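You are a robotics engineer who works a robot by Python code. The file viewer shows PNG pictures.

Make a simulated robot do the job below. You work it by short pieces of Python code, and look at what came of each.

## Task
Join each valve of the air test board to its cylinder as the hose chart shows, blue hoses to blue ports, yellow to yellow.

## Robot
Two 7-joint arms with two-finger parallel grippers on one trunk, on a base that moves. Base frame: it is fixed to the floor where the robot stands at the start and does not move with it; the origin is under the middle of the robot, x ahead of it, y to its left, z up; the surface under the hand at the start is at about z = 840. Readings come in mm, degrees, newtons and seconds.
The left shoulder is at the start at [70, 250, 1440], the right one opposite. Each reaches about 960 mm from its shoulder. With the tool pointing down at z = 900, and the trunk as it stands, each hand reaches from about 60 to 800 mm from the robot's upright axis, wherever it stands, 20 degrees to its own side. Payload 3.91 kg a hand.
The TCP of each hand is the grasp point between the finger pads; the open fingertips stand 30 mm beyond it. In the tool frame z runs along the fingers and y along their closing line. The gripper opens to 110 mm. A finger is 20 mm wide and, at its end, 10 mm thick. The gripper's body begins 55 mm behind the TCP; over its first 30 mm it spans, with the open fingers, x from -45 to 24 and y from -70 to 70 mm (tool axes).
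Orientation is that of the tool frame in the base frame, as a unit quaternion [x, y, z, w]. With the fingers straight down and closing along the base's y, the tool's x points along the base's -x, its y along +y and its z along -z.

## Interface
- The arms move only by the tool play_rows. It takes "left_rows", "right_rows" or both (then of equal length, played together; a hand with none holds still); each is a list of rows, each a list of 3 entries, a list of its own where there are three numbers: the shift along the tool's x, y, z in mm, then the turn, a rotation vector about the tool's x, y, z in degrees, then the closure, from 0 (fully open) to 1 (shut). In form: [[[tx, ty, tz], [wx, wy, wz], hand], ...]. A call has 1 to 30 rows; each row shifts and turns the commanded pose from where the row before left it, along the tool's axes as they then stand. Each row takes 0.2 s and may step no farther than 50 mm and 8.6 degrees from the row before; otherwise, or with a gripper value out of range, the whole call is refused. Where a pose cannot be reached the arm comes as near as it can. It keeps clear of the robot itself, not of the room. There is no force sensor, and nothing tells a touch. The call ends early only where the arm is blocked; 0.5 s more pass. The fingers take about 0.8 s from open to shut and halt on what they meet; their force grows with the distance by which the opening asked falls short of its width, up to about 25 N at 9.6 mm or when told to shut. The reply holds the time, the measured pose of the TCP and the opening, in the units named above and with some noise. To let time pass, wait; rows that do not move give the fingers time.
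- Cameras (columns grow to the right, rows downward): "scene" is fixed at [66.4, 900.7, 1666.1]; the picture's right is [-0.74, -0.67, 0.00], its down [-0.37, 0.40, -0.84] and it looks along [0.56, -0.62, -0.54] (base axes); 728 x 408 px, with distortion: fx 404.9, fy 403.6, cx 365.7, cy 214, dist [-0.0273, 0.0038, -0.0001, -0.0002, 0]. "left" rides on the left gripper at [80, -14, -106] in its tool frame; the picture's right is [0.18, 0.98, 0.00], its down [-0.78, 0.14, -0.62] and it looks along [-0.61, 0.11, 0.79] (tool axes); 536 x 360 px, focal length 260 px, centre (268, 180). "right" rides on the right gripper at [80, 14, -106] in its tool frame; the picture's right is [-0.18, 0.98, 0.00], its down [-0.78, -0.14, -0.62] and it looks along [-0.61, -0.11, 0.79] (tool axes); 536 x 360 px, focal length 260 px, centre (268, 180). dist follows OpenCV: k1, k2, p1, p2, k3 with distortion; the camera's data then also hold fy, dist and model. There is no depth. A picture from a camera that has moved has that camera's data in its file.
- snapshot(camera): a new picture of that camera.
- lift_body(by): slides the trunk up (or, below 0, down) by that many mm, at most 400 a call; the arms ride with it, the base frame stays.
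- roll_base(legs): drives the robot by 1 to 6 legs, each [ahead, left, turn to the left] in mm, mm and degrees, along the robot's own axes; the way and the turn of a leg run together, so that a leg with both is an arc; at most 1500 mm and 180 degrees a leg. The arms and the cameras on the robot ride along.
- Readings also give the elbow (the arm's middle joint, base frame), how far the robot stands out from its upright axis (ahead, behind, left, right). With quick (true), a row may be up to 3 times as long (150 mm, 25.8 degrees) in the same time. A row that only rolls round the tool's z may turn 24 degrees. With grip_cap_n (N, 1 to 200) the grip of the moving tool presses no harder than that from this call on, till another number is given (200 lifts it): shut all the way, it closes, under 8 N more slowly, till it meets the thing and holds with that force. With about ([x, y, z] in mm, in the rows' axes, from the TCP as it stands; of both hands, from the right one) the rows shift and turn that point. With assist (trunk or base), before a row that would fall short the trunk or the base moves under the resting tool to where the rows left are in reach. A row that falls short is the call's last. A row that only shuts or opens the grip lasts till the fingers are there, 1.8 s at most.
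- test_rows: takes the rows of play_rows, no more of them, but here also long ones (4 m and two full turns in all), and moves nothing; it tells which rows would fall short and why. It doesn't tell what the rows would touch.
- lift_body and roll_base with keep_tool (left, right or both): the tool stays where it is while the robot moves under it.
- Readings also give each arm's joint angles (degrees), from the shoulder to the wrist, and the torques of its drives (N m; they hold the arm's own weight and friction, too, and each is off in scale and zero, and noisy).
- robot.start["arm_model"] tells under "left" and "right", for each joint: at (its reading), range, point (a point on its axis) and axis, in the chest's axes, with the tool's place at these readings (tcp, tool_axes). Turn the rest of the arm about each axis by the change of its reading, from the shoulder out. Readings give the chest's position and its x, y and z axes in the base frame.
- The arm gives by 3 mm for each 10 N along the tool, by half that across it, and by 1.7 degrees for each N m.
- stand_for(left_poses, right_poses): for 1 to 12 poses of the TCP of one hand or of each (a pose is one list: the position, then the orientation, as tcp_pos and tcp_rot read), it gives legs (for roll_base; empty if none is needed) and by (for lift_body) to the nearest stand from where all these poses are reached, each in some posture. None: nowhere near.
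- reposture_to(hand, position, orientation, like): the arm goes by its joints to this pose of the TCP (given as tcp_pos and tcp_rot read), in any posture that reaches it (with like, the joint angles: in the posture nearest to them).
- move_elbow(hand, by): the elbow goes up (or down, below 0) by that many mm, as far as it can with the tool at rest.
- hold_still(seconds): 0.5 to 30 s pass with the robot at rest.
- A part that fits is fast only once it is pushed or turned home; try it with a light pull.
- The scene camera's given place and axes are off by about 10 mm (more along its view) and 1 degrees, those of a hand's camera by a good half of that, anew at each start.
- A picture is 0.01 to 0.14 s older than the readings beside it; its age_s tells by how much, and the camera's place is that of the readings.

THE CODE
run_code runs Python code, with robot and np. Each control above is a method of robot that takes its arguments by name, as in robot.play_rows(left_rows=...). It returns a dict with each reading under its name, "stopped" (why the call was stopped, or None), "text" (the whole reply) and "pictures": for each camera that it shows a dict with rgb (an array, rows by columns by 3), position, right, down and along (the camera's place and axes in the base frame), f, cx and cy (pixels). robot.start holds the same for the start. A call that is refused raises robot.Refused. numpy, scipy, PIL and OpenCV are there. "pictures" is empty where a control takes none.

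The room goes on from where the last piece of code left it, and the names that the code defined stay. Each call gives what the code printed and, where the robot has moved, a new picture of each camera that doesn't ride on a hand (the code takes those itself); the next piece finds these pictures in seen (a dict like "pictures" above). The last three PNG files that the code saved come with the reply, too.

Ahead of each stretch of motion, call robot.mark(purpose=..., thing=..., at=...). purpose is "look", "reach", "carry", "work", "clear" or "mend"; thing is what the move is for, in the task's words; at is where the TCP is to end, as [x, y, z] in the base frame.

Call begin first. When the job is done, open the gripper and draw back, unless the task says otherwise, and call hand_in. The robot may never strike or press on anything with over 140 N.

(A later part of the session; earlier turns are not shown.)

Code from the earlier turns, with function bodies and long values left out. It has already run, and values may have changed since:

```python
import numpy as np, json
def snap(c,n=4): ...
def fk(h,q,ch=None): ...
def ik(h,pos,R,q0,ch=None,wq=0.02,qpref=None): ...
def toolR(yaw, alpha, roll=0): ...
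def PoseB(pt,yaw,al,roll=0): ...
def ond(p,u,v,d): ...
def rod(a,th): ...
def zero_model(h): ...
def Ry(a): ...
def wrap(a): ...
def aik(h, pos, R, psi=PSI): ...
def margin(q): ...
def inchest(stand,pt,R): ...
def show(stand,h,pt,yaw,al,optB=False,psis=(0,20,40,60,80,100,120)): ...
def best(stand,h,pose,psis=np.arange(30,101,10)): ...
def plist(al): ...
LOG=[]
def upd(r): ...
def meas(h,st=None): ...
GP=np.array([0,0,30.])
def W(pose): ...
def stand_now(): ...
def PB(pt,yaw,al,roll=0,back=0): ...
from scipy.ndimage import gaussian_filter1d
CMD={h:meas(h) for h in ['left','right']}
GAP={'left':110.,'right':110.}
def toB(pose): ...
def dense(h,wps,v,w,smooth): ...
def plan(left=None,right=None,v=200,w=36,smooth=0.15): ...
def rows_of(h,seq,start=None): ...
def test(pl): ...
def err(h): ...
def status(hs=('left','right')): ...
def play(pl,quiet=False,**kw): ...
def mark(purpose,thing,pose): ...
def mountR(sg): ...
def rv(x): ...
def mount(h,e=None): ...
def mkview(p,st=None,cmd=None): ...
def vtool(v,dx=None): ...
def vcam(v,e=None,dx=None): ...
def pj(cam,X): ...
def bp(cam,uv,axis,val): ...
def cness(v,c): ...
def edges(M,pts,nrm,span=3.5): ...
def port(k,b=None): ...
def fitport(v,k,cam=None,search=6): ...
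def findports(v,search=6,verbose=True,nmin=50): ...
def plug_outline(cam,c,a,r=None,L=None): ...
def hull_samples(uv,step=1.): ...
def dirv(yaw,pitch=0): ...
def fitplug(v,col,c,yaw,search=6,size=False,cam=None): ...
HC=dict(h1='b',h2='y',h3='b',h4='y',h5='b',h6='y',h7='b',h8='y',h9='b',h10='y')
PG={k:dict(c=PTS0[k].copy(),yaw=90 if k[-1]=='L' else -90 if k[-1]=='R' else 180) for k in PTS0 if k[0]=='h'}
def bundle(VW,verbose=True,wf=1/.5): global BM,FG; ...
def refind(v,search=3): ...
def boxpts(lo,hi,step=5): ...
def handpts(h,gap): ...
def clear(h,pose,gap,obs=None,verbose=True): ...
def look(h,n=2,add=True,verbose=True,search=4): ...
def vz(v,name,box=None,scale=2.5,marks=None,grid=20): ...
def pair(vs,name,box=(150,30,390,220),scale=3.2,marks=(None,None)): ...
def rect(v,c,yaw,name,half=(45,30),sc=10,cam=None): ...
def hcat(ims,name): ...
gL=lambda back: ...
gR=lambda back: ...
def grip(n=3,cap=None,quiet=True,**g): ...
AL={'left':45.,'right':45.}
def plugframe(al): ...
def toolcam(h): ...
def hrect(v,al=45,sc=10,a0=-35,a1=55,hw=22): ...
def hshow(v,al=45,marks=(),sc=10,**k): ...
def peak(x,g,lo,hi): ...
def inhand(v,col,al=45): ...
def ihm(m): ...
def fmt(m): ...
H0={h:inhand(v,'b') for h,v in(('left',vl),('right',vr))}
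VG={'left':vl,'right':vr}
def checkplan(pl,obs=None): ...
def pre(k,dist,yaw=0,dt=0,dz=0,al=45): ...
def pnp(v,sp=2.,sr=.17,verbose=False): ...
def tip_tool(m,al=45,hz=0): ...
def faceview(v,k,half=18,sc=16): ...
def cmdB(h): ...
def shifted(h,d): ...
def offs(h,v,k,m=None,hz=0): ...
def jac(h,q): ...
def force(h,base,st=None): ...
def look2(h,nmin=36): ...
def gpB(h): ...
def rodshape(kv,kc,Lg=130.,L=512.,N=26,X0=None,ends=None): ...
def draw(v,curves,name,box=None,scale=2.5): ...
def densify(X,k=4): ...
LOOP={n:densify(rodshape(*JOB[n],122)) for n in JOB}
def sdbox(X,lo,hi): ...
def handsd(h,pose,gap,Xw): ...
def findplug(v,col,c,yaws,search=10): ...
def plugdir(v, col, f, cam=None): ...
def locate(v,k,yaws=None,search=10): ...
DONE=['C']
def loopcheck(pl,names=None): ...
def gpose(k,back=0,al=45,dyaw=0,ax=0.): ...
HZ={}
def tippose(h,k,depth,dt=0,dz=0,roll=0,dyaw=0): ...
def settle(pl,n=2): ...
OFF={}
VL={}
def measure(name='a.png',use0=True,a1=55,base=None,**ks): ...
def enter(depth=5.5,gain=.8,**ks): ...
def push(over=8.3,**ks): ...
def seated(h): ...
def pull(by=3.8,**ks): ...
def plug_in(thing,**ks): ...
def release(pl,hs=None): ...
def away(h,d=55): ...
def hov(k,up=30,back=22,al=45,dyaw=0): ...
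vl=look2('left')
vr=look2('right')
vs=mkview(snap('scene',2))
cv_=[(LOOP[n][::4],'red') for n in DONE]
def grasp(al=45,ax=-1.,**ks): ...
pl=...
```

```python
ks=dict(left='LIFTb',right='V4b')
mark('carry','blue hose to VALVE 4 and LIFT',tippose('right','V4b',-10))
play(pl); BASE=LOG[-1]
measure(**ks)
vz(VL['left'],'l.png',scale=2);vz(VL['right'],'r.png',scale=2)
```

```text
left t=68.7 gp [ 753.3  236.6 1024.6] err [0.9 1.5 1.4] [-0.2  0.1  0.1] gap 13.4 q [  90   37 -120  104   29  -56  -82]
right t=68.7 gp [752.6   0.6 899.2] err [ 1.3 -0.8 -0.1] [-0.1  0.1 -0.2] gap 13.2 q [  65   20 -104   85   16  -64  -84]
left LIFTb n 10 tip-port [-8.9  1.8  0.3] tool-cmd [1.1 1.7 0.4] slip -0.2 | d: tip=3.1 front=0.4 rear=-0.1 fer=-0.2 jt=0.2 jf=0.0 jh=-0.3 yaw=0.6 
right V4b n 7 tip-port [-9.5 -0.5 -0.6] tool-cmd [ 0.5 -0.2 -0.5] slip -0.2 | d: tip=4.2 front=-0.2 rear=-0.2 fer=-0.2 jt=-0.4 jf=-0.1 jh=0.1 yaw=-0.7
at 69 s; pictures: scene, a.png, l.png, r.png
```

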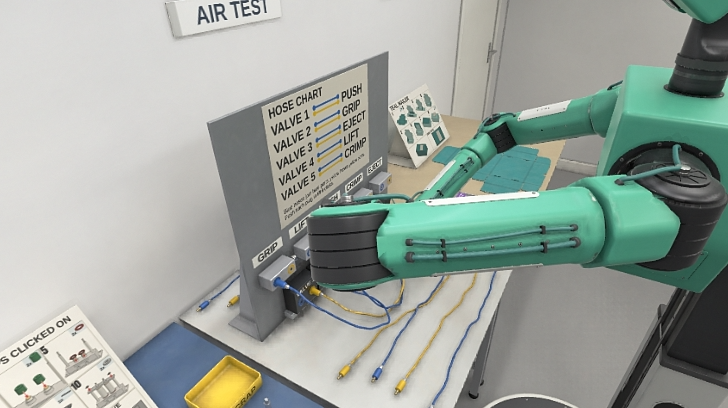

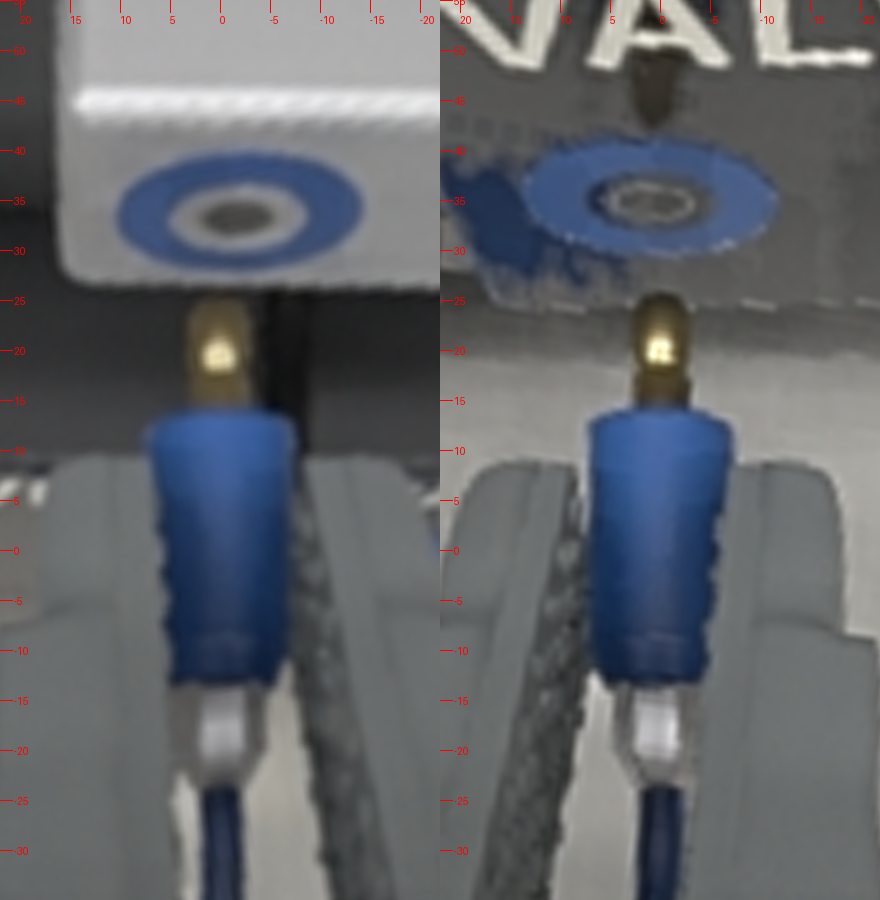

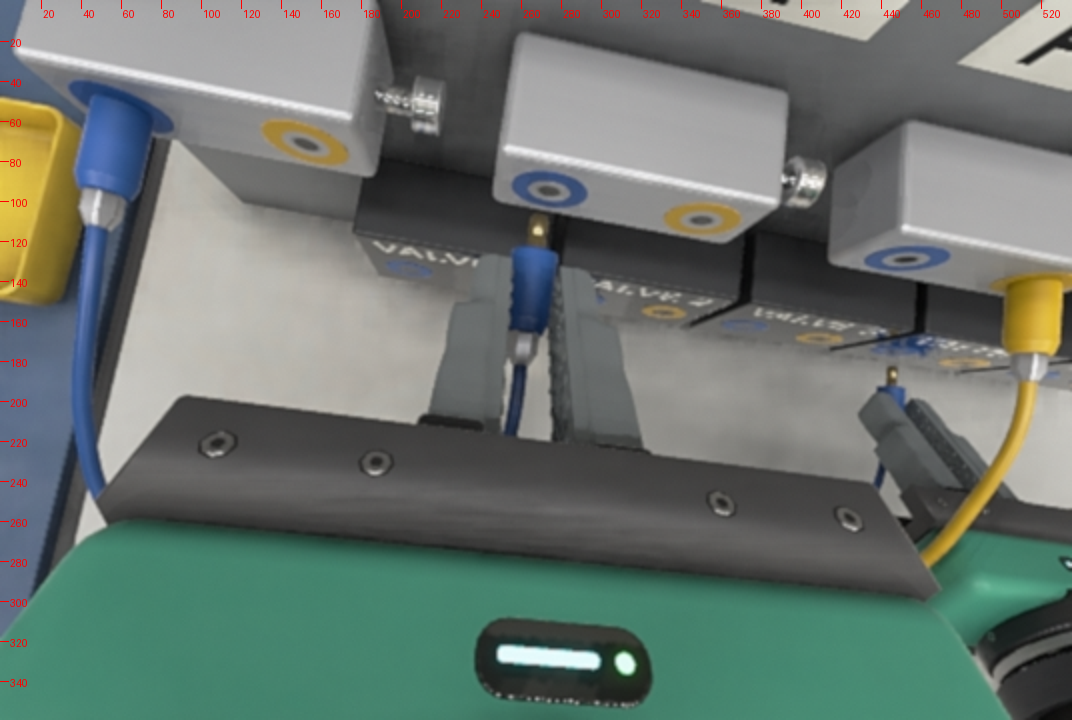

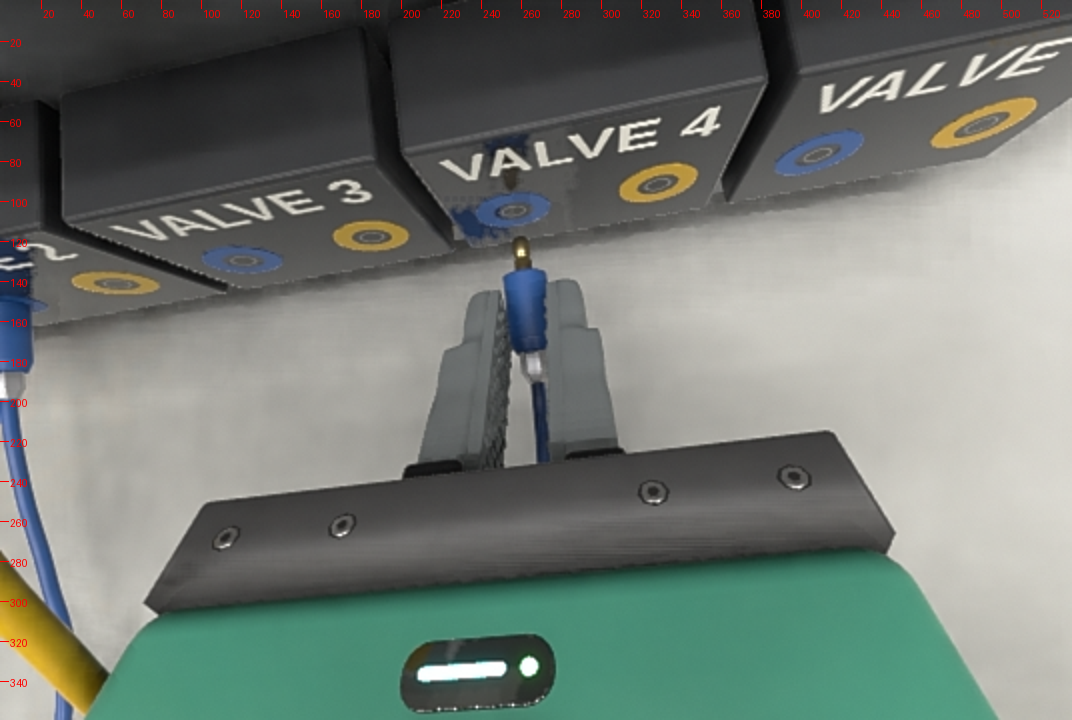

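```python
def enter(depth=6,gain=.7,**ks):
    wp={}
    for h in ks:
        o=OFF[h]['o']; c=np.array([0,-o[1]*gain,-o[2]*gain]); wp[h]=[(shifted(h,c+[-4-o[0],0,0]),None,25),(shifted(h,c+[depth-o[0],0,0]),None,16)]
    play(plan(**wp,smooth=.08),quiet=True); measure(base=BASE,**ks)
    return all(OFF[h]['o'][0]>2.4 and abs(OFF[h]['slip'])<1 for h in ks)
plug_in('blue plugs into VALVE 4 and LIFT',**ks)
```

```text
left LIFTb n 10 tip-port [ 3.7  0.1 -0.8] tool-cmd [-1.2  1.3 -0.4] slip -0.4 | d: tip=-1.3 front=0.3 rear=-0.6 fer=-0.3 jt=-0.3 jf=-0.2 jh=0.0 yaw=-0.4 F [ 5.6 -0.9 -2.4]
right V4b n 7 tip-port [4.1 0.2 0.1] tool-cmd [-1.4  0.2 -0.2] slip -0.3 | d: tip=-2.6 front=-0.1 rear=-0.3 fer=-0.3 jt=-0.0 jf=-0.0 jh=0.1 yaw=-0.2 F [ 5.9  1.6 -1.4]
left LIFTb n 8 tip-port [13.2 -0.3 -1. ] tool-cmd [-7.7  0.8 -0.2] slip -1.9 | d: tip=-1.1 front=-1.8 rear=-2.0 fer=-1.8 jt=-1.6 jf=-0.0 jh=-0.1 yaw=-1.9 F [19.1 -3.6 -2.2]
right V4b n 7 tip-port [12.8  0.1  0.2] tool-cmd [-8.1  0.2  0.2] slip -0.4 | d: tip=1.3 front=2.6 rear=-0.5 fer=-0.3 jt=-3.3 jf=-2.6 jh=0.1 yaw=-3.9 F [18.1  3.1 -2.8]
NOT HOME
at 72 s; pictures: scene, a.png
```

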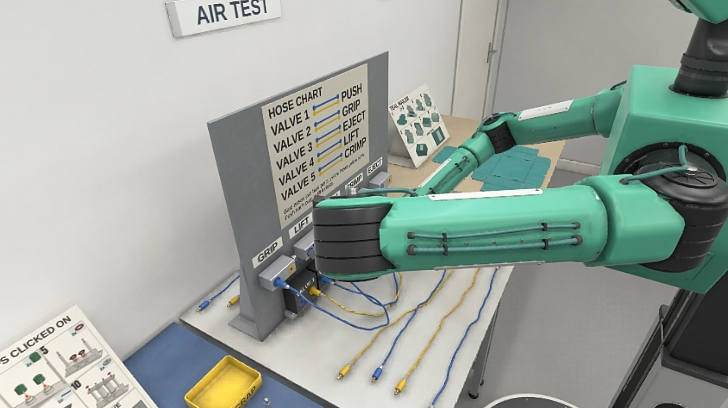

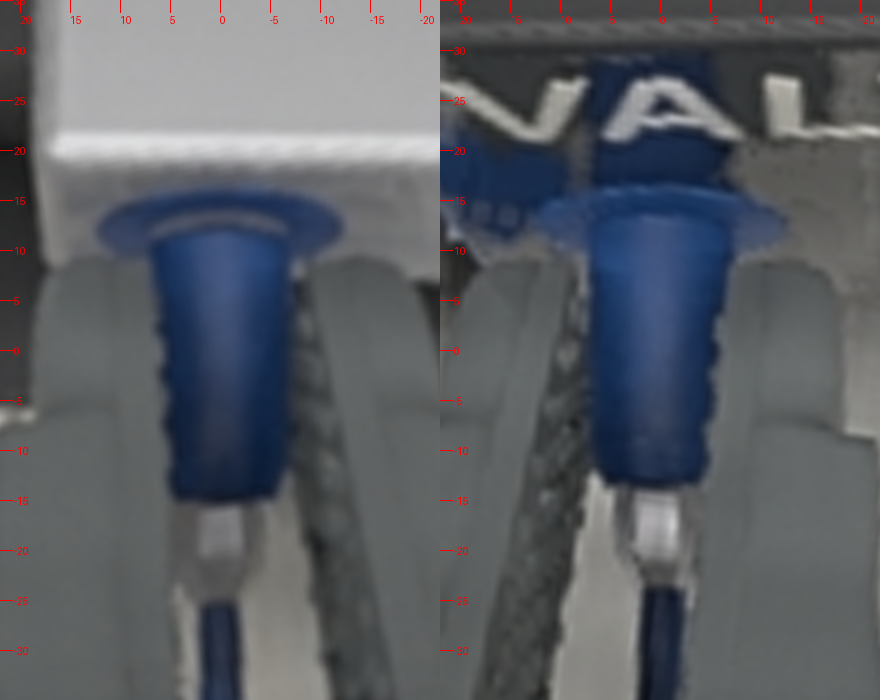

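```python
play(settle(plan(left=[(shifted('left',[0,.2,1.0]),None,6),(shifted('left',[2.2,.2,1.0]),None,8)],smooth=.06),1),quiet=True)
ims=measure(base=BASE,a1=35,left='LIFTb'); print(seated('left'))
```

```text
left LIFTb n 6 tip-port [13.8 -0.3 -0.9] tool-cmd [-9.2  0.7 -0.8] slip -1.9 | d: tip=-0.2 front=1.8 rear=-2.0 fer=-1.7 jt=-0.1 jf=0.0 jh=-0.1 yaw=-0.0 F [19.9 -2.9  0.5]
11.934018031136437
at 73 s; pictures: scene, a.png
```

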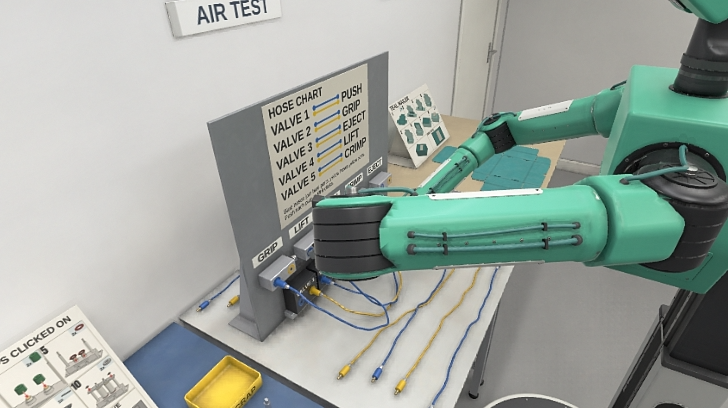

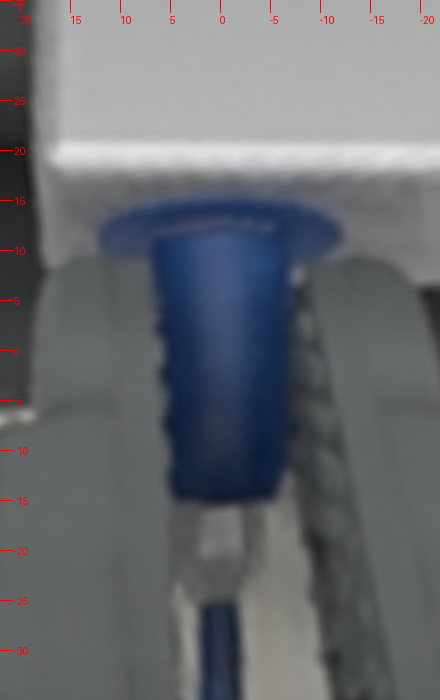

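```python
play(settle(plan(left=[(shifted('left',[2.5,0,0]),None,8)],smooth=.06),1),quiet=True)
ims=measure(base=BASE,a1=35,left='LIFTb'); print(seated('left'))
```

```text
left LIFTb n 6 tip-port [14.  -0.3 -0.6] tool-cmd [-11.5   0.6  -0.5] slip -1.9 | d: tip=6.2 front=1.6 rear=-2.1 fer=-1.8 jt=-1.4 jf=0.1 jh=-0.1 yaw=-1.4 F [24.4 -3.8 -0.8]
12.012445164617027
at 74 s; pictures: scene, a.png
```

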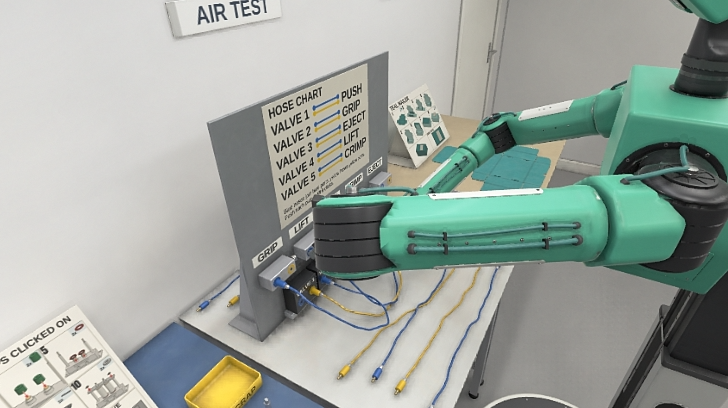

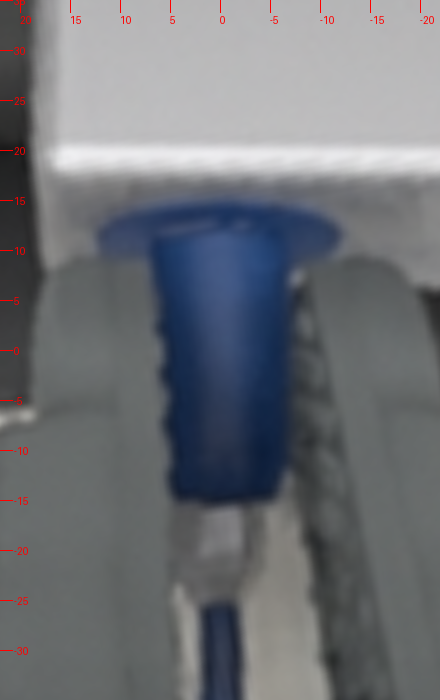

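```python
measure(base=BASE,name=None,right='V4b')
ims=pull(by=4.5,**ks); hcat(ims,'a.png')
```

```text
right V4b n 7 tip-port [12.8  0.2  0.2] tool-cmd [-8.1  0.2  0.2] slip -0.3 | d: tip=1.3 front=2.7 rear=-0.4 fer=-0.3 jt=-3.2 jf=-2.5 jh=0.0 yaw=-3.8 F [18.4  3.4 -2.9]
left LIFTb n 8 tip-port [13.7 -0.2  0.6] tool-cmd [ 3.8  0.6 -0.3] slip -1.9 | d: tip=5.8 front=1.7 rear=-2.0 fer=-1.8 jt=1.3 jf=0.0 jh=-0.2 yaw=1.7 F [-2.8 -1.1 -0.6]
right V4b n 7 tip-port [12.8  0.2  0.4] tool-cmd [ 4.2  0.1 -0.2] slip -0.3 | d: tip=1.5 front=2.8 rear=-0.3 fer=-0.3 jt=-3.5 jf=-2.6 jh=0.1 yaw=-4.2 F [-6.9 -1.7 -1.1]
left depth pushed 12.0 pulled 11.8
right depth pushed 12.5 pulled 12.5
at 75 s; pictures: scene, a.png
```

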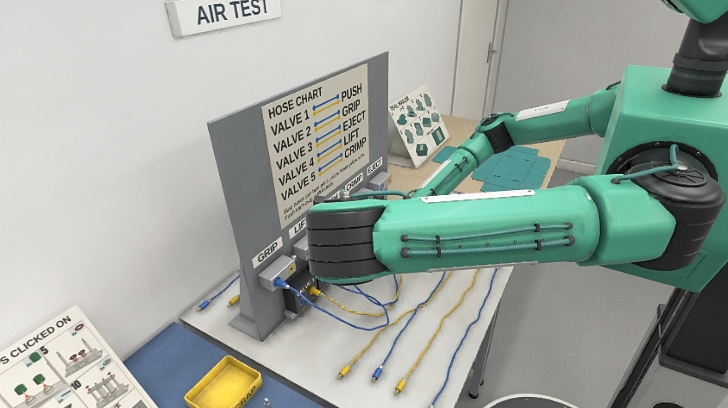

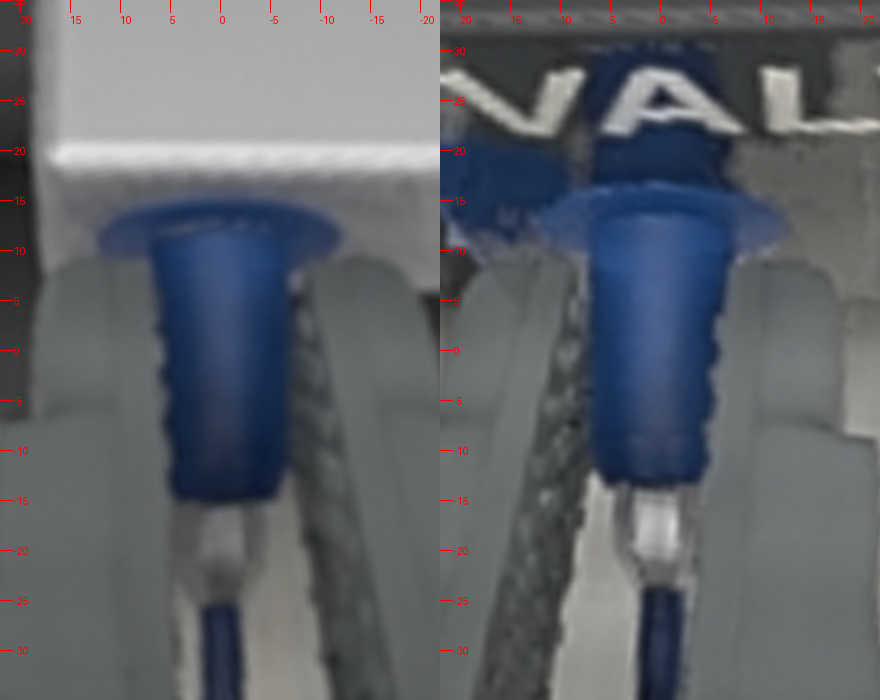

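```python
pl=plan(left=[(shifted('left',[3.8,0,0]),None,20)],right=[(shifted('right',[2,0,0]),None,20)],smooth=.05)
pl['left']=[(p,R,19) for p,R,g in pl['left']]; pl['right']=[(p,R,28) for p,R,g in pl['right']]
play(settle(pl,1))
ims=measure(base=BASE,a1=35,**ks); print(seated('left'),seated('right'))
```

```text
left t=76.5 gp [ 777.   235.6 1025.4] err [ 1.3  0.3 -0.7] [ 0.2 -0.1  0.1] gap 19.5 q [  90   36 -119  100   31  -54  -84]
right t=76.5 gp [773.1   0.9 899.6] err [-1.2 -0.2 -0.8] [-0.1 -0.2 -0.3] gap 28.5 q [  65   19 -103   82   17  -61  -86]
left LIFTb n 8 tip-port [14.6 -0.4 -0.1] tool-cmd [ 0.9  0.5 -1. ] slip -2.5 | d: tip=5.3 front=1.0 rear=-2.7 fer=-2.3 jt=1.3 jf=0.1 jh=0.0 yaw=1.5 F [-0.  -0.1  0.6]
right V4b n 7 tip-port [10.2 -0.4  0. ] tool-cmd [-0.4 -0.5 -0.6] slip 2.4 | d: tip=4.7 front=5.8 rear=2.3 fer=2.5 jt=-3.0 jf=-2.0 jh=1.0 yaw=-4.7 F [ 1.2 -0.2 -1.5]
12.068636625811344 12.593594822790148
at 76 s; pictures: scene, a.png
```

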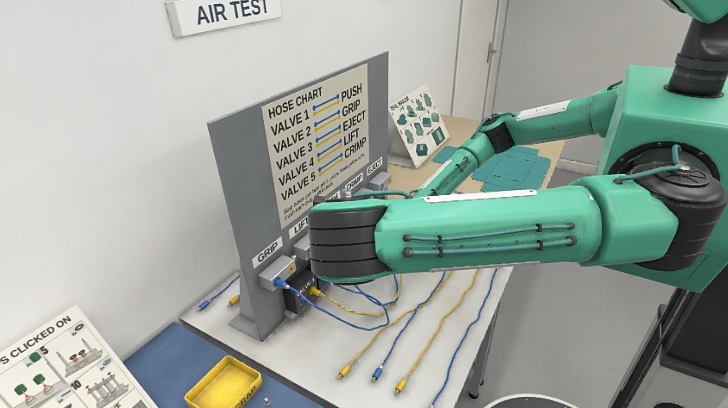

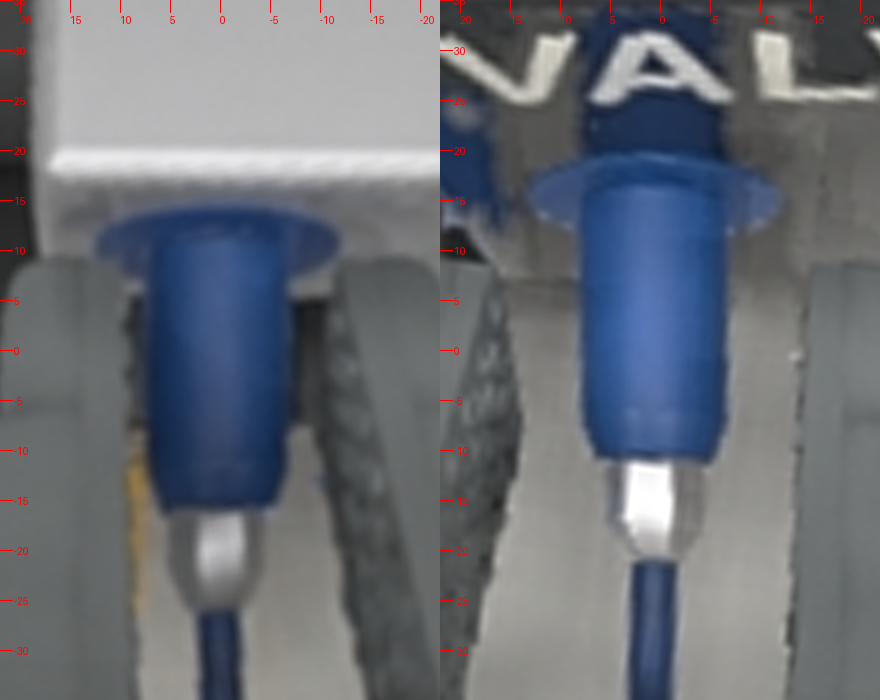

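```python
def ringrear(v,k,al=45):
    im,A_,J=hrect(v,al); M=cness(dict(rgb=im),k[-1]); mid=M[:,np.abs(J)<2.5].mean(1); g=gaussian_filter1d(mid,3,order=1)
    rear=peak(A_,-g,-24,-5); top=peak(A_,g,rear+27,rear+34); return round(top-rear,2)
print(ringrear(VL['left'],'LIFTb'))
mark('mend','blue plug at LIFT',cmdB('left'))
p0=shifted('left',[-1.5,0,.3])
pl={'left':[(*W(p0),g) for g in(19,10,0)]}; play(pl,quiet=True)
play(settle(plan(left=[(shifted('left',[8.5,0,0]),None,16)],smooth=.06),1),quiet=True)
ims=measure(base=BASE,a1=35,left='LIFTb'); print(seated('left'),ringrear(VL['left'],'LIFTb'))
```

```text
30.33
left LIFTb n 8 tip-port [13.4  0.   0. ] tool-cmd [-7.1  1.  -0.6] slip -1.2 | d: tip=-0.3 front=1.9 rear=-1.2 fer=-1.1 jt=-1.1 jf=-0.1 jh=-0.2 yaw=-1.0 F [13.8 -1.6 -2.2]
12.22840343608365 29.73
at 79 s; pictures: scene, a.png
```

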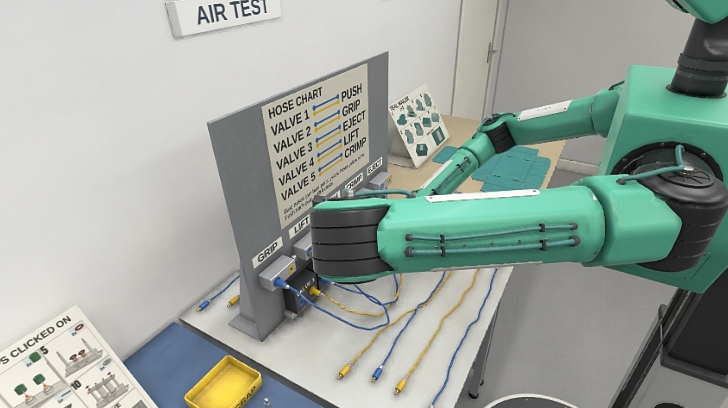

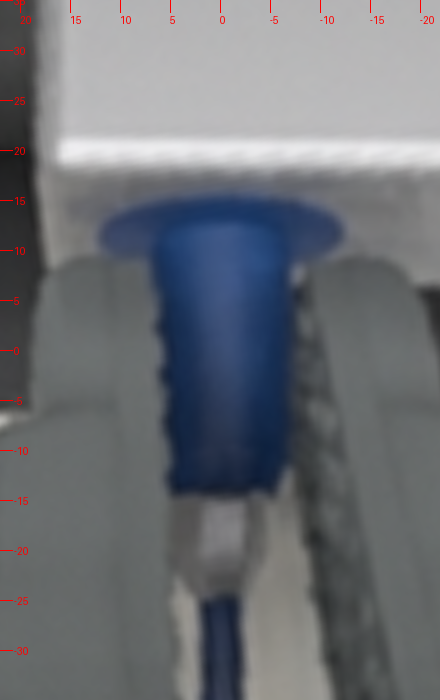

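```python
DONE.append('G')
PG['h5L']['yaw']=88; PG['h5R']['yaw']=-95
pl=plan(left=[(shifted('left',[-45,0,40]),30),(PB([600,320,1010],45,46),30),(hov('h5L',22),30)],right=[(shifted('right',[-35,-10,35]),30),(PB([640,-120,945],-45,45),30),(hov('h5R',20),30)])
p0=W(shifted('left',[-7,0,0]))
pl['left']=[(*p0,0),(*p0,22),(*p0,30)]+[x for x in pl['left'] if np.linalg.norm(x[0]-CMD['left'][0])>12]
pl['left']=[(p,R,g if i<3 else 30) for i,(p,R,g) in enumerate(pl['left'])]
pl['right']=[(*CMD['right'],30)]*(len(pl['left'])-len(pl['right']))+pl['right']
checkplan(pl); loopcheck(pl)
```

```text
left clear ((3.9, 'finger', 'LIFT'), 0)
right clear ((7.5, 'finger', 'valves'), 0)
hands apart 94 15
19 rows: every row is in reach
left loops [('G', (8, 'finger'), 0)]
right loops [('B', (-2, 'body'), 0), ('G', (11, 'finger'), 2)]
at 79 s; pictures: scene
```

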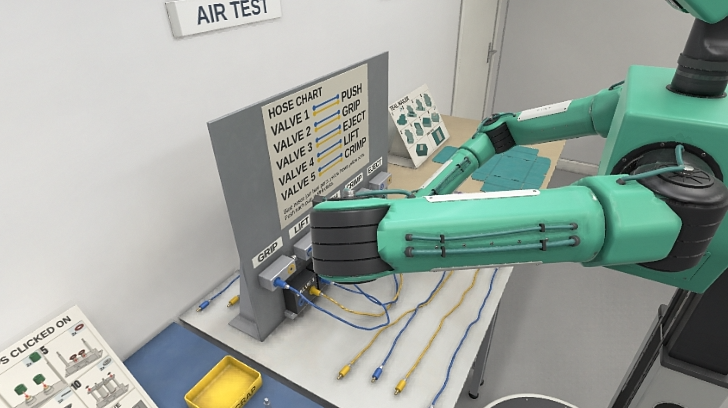

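```python
mark('clear','blue hose at VALVE 4 and LIFT',shifted('left',[-45,0,40]))
play(pl)
def survey(kl=None,kr=None,box=(230,170,520,408)):
    global vl,vr,vs
    vl=look2('left'); vr=look2('right'); vs=mkview(snap('scene',2))
    if kl: locate(vl,kl)
    if kr: locate(vr,kr)
    cv_=[(LOOP[n][::4],'red') for n in DONE]
    draw(vl,cv_,'l.png',scale=2); draw(vr,cv_,'r.png',scale=2); draw(vs,cv_,'s.png',box,4.2)
survey('h5L','h5R')
```

```text
left t=83.0 gp [528.2 337.9 886.4] err [0.5 0.2 0.6] [0.1 0.1 0.2] gap 30.7 q [  66   32 -112  101   52 -106  -11]
right t=83.0 gp [ 542.  -187.5  884.4] err [ 1.3 -0.2 -0.1] [ 0.  -0.2  0. ] gap 29.5 q [  58   27  -99   93   51 -114  -10]
h5L [527.7 355.5 848.7] yaw 91.3 / 90.9 q 0.91 moved [-1.   2.1]
h5R [ 541.5 -198.9  848.7] yaw -84.3 / -82.0 q 0.95 moved [0.8 4.1]
at 83 s; pictures: scene, l.png, r.png, s.png
```

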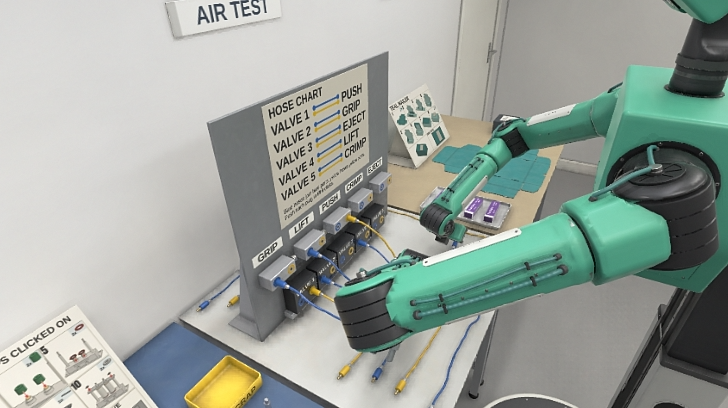

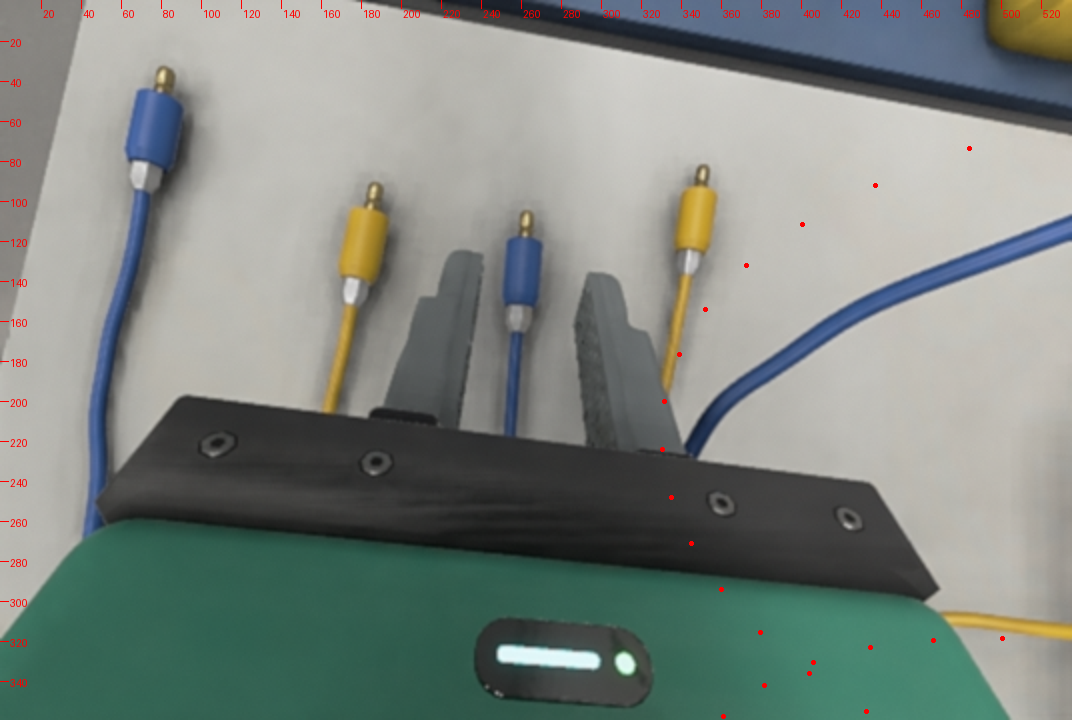

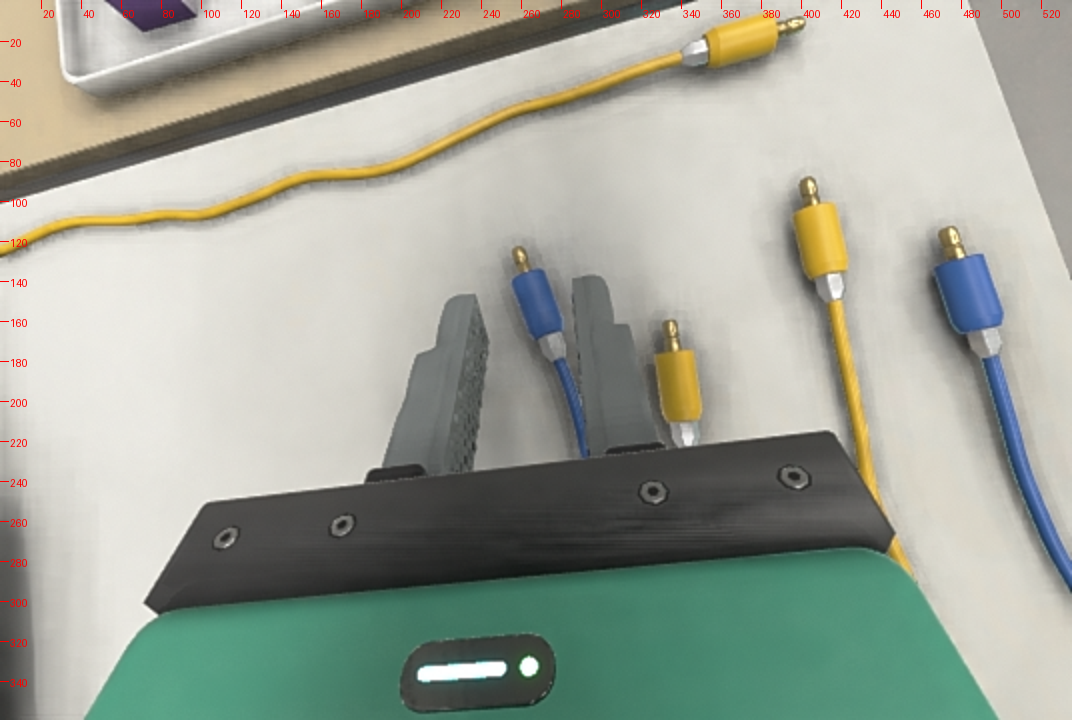

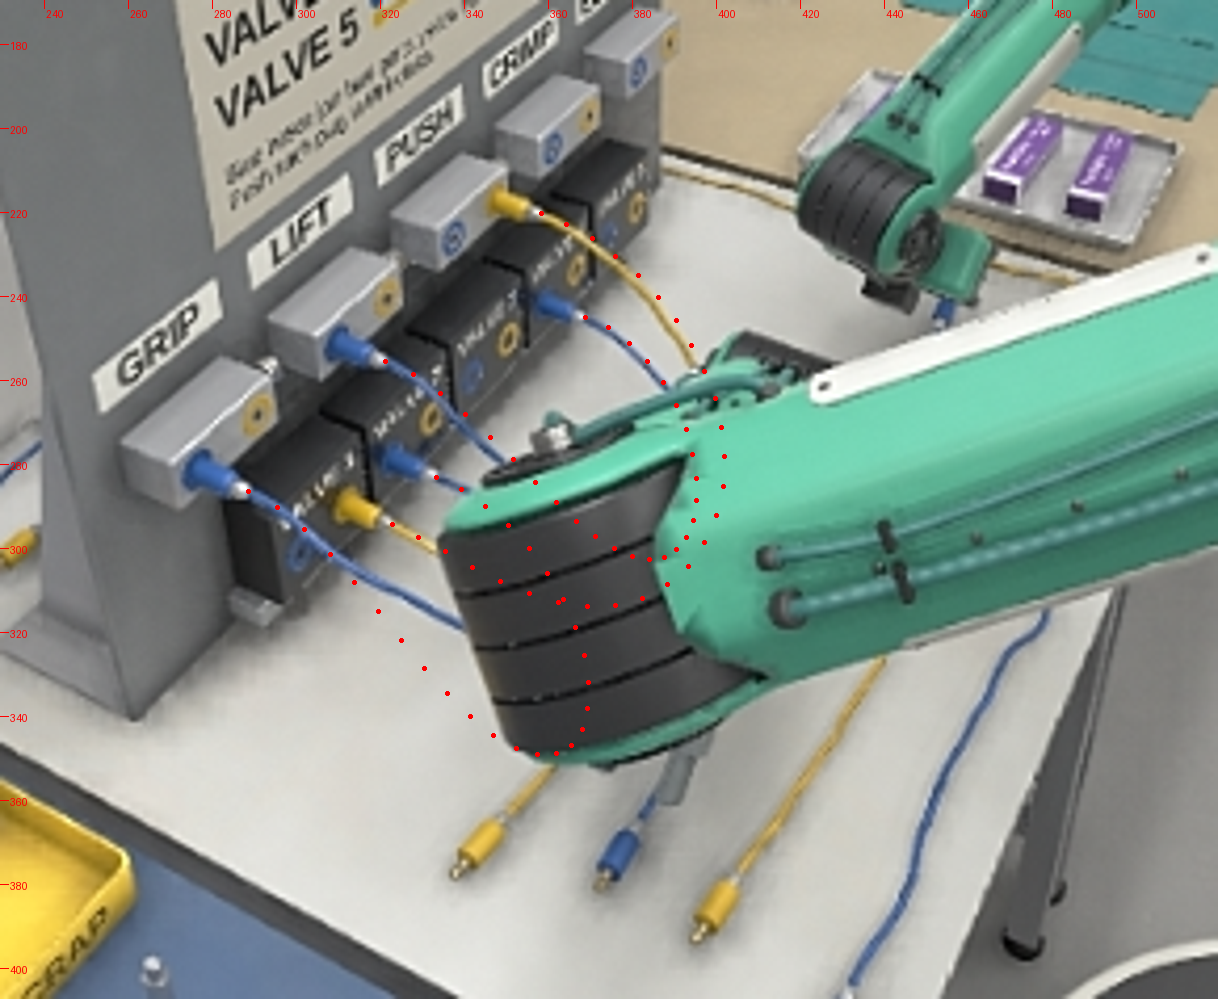

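```python
PG['h7L']['c']=bp(vcam(vl),(155/2,130/2),2,848.7)
for k in['h4L','h6L','h7L']: locate(vl,k)
for k in['h4R','h6R','h7R','h8F']: locate(vr,k)
mark('reach','both plugs of a blue hose',gpose('h5L'))
grasp(ax=-.3,left='h5L',right='h5R')
ks=dict(left='V1b',right='PUSHb')
pl=settle(plan(left=[(PB([535,345,920],80,45),),(PB([620,305,1010],25,45),),(PB([700,295,975],0,45),),(tippose('left','V1b',-34,0,18),),(tippose('left','V1b',-10),None,80)],
               right=[(PB([545,-165,925],-70,45),),(PB([610,0,1075],-20,45),),(PB([700,100,1055],0,45),),(tippose('right','PUSHb',-30,0,6),),(tippose('right','PUSHb',-10),None,80)]))
checkplan(pl); loopcheck(pl)
```

```text
h4L [597.  387.3 848.7] yaw 84.2 / 84.2 q 0.92 moved [-1.5  0.1]
h6L [467.2 358.2 848.7] yaw 87.7 / 86.8 q 0.94 moved [-1.1  0.1]
h7L [388.  391.2 848.7] yaw 88.8 / 90.9 q 0.84 moved [-0.6  1.3]
h4R [ 496.  -155.3  848.7] yaw -98.9 / -86.6 q 0.94 moved [0.2 0.6]
h6R [ 432.  -197.3  848.7] yaw -95.6 / -94.1 q 0.93 moved [ 0.2 -0.1]
h7R [ 389.  -165.3  848.7] yaw -91.9 / -90.7 q 0.91 moved [ 0.7 -0.3]
h8F [ 438.4 -284.5  848.7] yaw 180.0 / 180.0 q 0.90 moved [-1.   0.6]
left loops []
right loops []
left t=86.1 gp [527.7 355.2 848.8] err [-0.1  0.7  1.7] [-0.3 -0.   0.1] gap 13.4 q [  63   32 -112   96   50 -103  -10]
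right t=86.1 gp [ 541.5 -198.7  848.8] err [ 0.5 -1.4 -0.7] [-0.1 -0.  -0.1] gap 13.6 q [  63   26 -113   95   47 -104  -14]
left tip=23.6 front=12.5 rear=-13.9 fer=-24.8 jt=1.5 jf=0.8 jh=-0.3 yaw=2.2 len 48.4 hz -0.8
right tip=24.3 front=12.9 rear=-13.6 fer=-24.5 jt=-0.3 jf=-0.4 jh=-0.5 yaw=0.2 len 48.8 hz -0.1
left clear ((26.1, 'finger', 'valves'), 18)
right clear ((27.4, 'finger', 'PUSH'), 18)
hands apart 75 6
21 rows: every row is in reach
left loops [('G', (6, 'body'), 16)]
right loops []
at 86 s; pictures: scene, g.png
```

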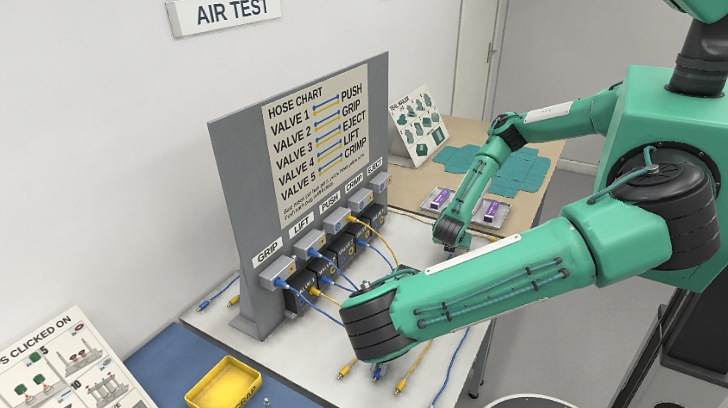

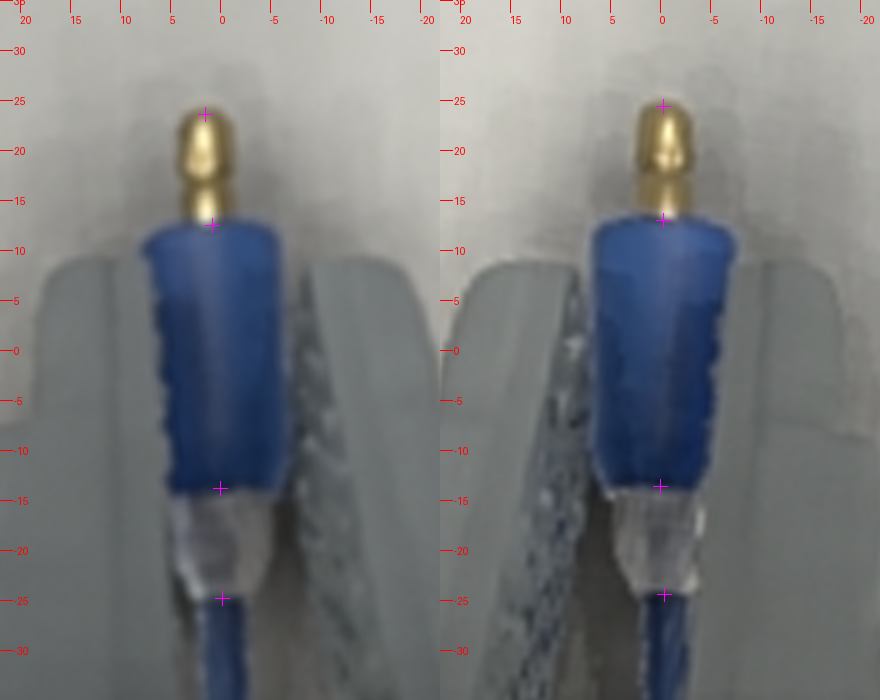

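```python
mark('carry','blue hose to VALVE 1 and PUSH',tippose('left','V1b',-10))
play(pl); BASE=LOG[-1]
measure(**ks)
vz(VL['left'],'l.png',scale=2);vz(VL['right'],'r.png',scale=2)
```

```text
left t=91.2 gp [754.4 293.7 900.2] err [ 1.4 -1.  -0.6] [-0.1  0.1  0. ] gap 13.5 q [  79   38 -124   93   13  -44  -74]
right t=91.2 gp [ 753.5  109.  1024.5] err [ 2.   0.3 -0.4] [ 0.2  0.1 -0.1] gap 13.6 q [  87    6 -115   87   39  -68  -75]
left V1b n 4 tip-port [-8.8  0.1 -0.7] tool-cmd [ 1.2  0.1 -0.7] slip 0.0 | d: tip=3.2 front=-0.1 rear=-0.2 fer=0.2 jt=0.1 jf=0.0 jh=-0.3 yaw=0.4 
right PUSHb n 12 tip-port [-9.   1.1 -0.6] tool-cmd [ 1.   1.1 -0.7] slip 0.0 | d: tip=4.0 front=0.1 rear=-0.2 fer=0.2 jt=-0.1 jf=0.2 jh=0.1 yaw=-0.3
at 91 s; pictures: scene, a.png, l.png, r.png
```

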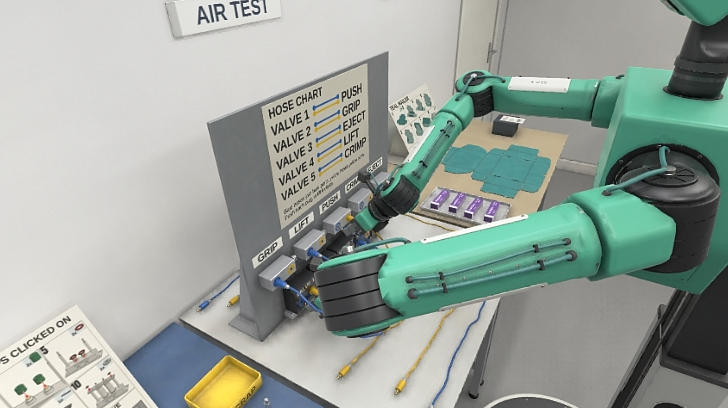

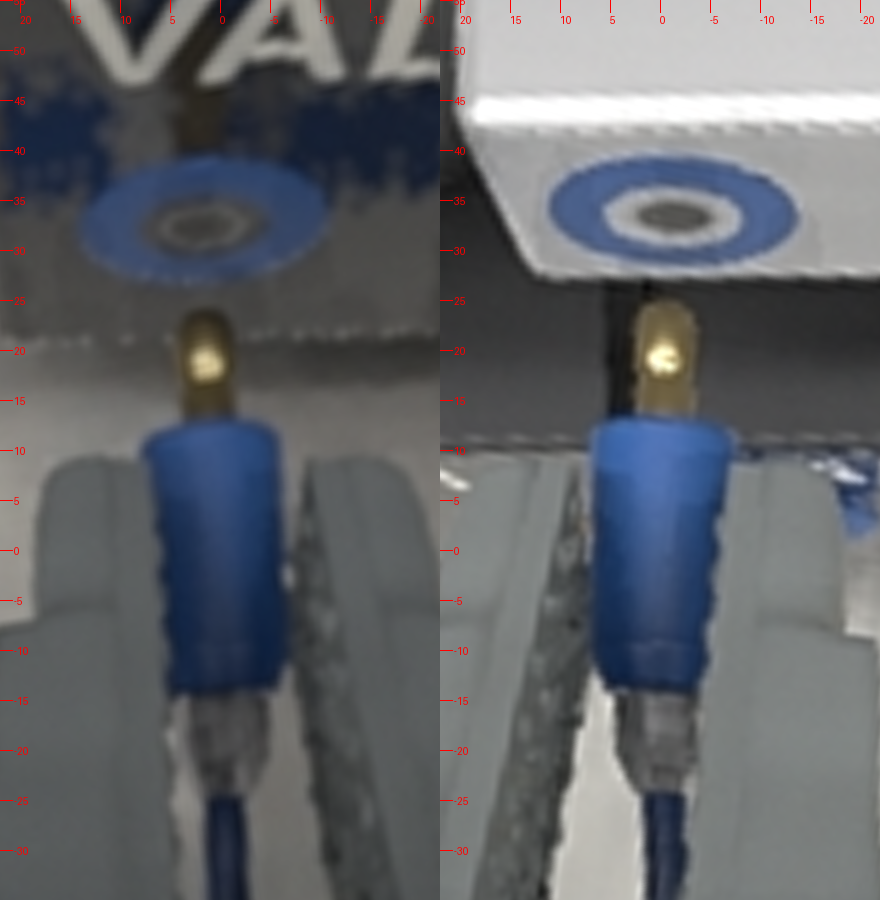

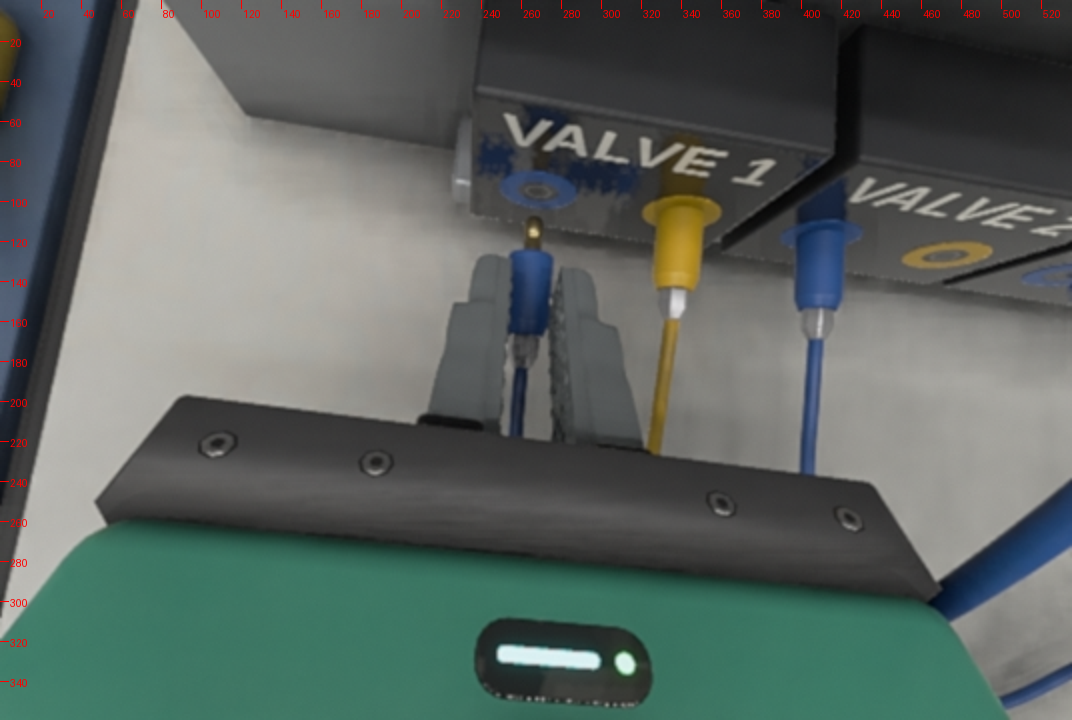

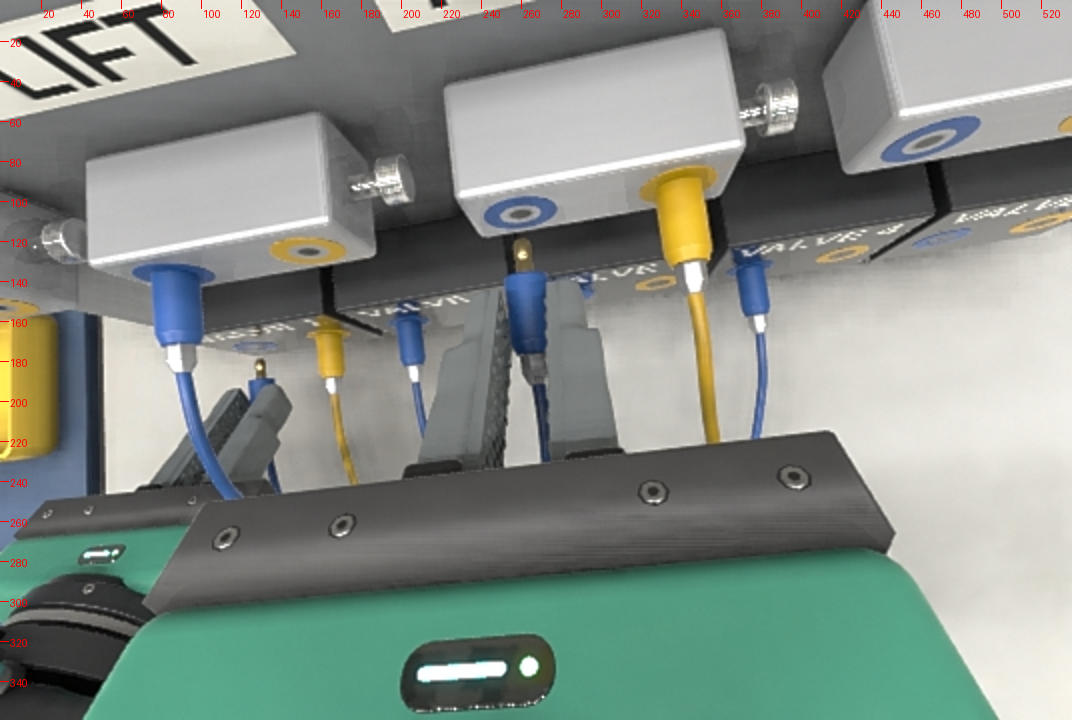

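```python
def enter(depth=6,gain=.75,zb=.3,**ks):
    wp={}
    for h in ks:
        o=OFF[h]['o']; c=np.array([0,-o[1]*gain,-o[2]*gain+zb]); wp[h]=[(shifted(h,c+[-4-o[0],0,0]),None,25),(shifted(h,c+[depth-o[0],0,0]),None,16)]
    play(plan(**wp,smooth=.08),quiet=True); measure(base=BASE,**ks)
    return all(OFF[h]['o'][0]>2.4 and abs(OFF[h]['slip'])<1 for h in ks)
def push(over=8.3,**ks):
    play(settle(plan(**{h:[(shifted(h,[12.8+over-OFF[h]['o'][0]+OFF[h]['e'][0],0,0]),None,16)] for h in ks},smooth=.08),1),quiet=True)
    ims=measure(base=BASE,a1=35,**ks); print({h:(round(seated(h),1),ringrear(VL[h],k,AL[h])) for h,k in ks.items()}); return ims
plug_in('blue plugs into VALVE 1 and PUSH',**ks)
```

```text
left V1b n 4 tip-port [2.5 0.4 1.2] tool-cmd [-2.4  0.3  0.4] slip -0.1 | d: tip=-1.4 front=-0.0 rear=-0.3 fer=0.1 jt=-0.5 jf=-0.2 jh=-0.2 yaw=-0.3 F [ 3.8 -1.8  2.1]
right PUSHb n 9 tip-port [ 3.2 -0.6  1.1] tool-cmd [-1.8  0.2  0.4] slip -0.0 | d: tip=-2.0 front=0.2 rear=-0.3 fer=0.2 jt=0.6 jf=0.5 jh=-0.0 yaw=0.7 F [ 3.6 -0.5  0.5]
left V1b n 4 tip-port [11.9  0.8  1. ] tool-cmd [-9.   0.6  0.7] slip -0.2 | d: tip=nan front=3.0 rear=-0.4 fer=-0.0 jt=nan jf=-0.7 jh=0.3 yaw=nan F [18.5 -3.3 -1.8]
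right PUSHb n 8 tip-port [12.6 -0.3  1.3] tool-cmd [-8.3  0.7  1. ] slip 0.0 | d: tip=2.1 front=2.0 rear=-0.2 fer=0.2 jt=2.4 jf=0.4 jh=0.1 yaw=2.7 F [18.3  3.9 -2.6]
{'left': (np.float64(11.7), 29.72), 'right': (np.float64(12.6), 28.92)}
NOT HOME
at 94 s; pictures: scene, a.png
```

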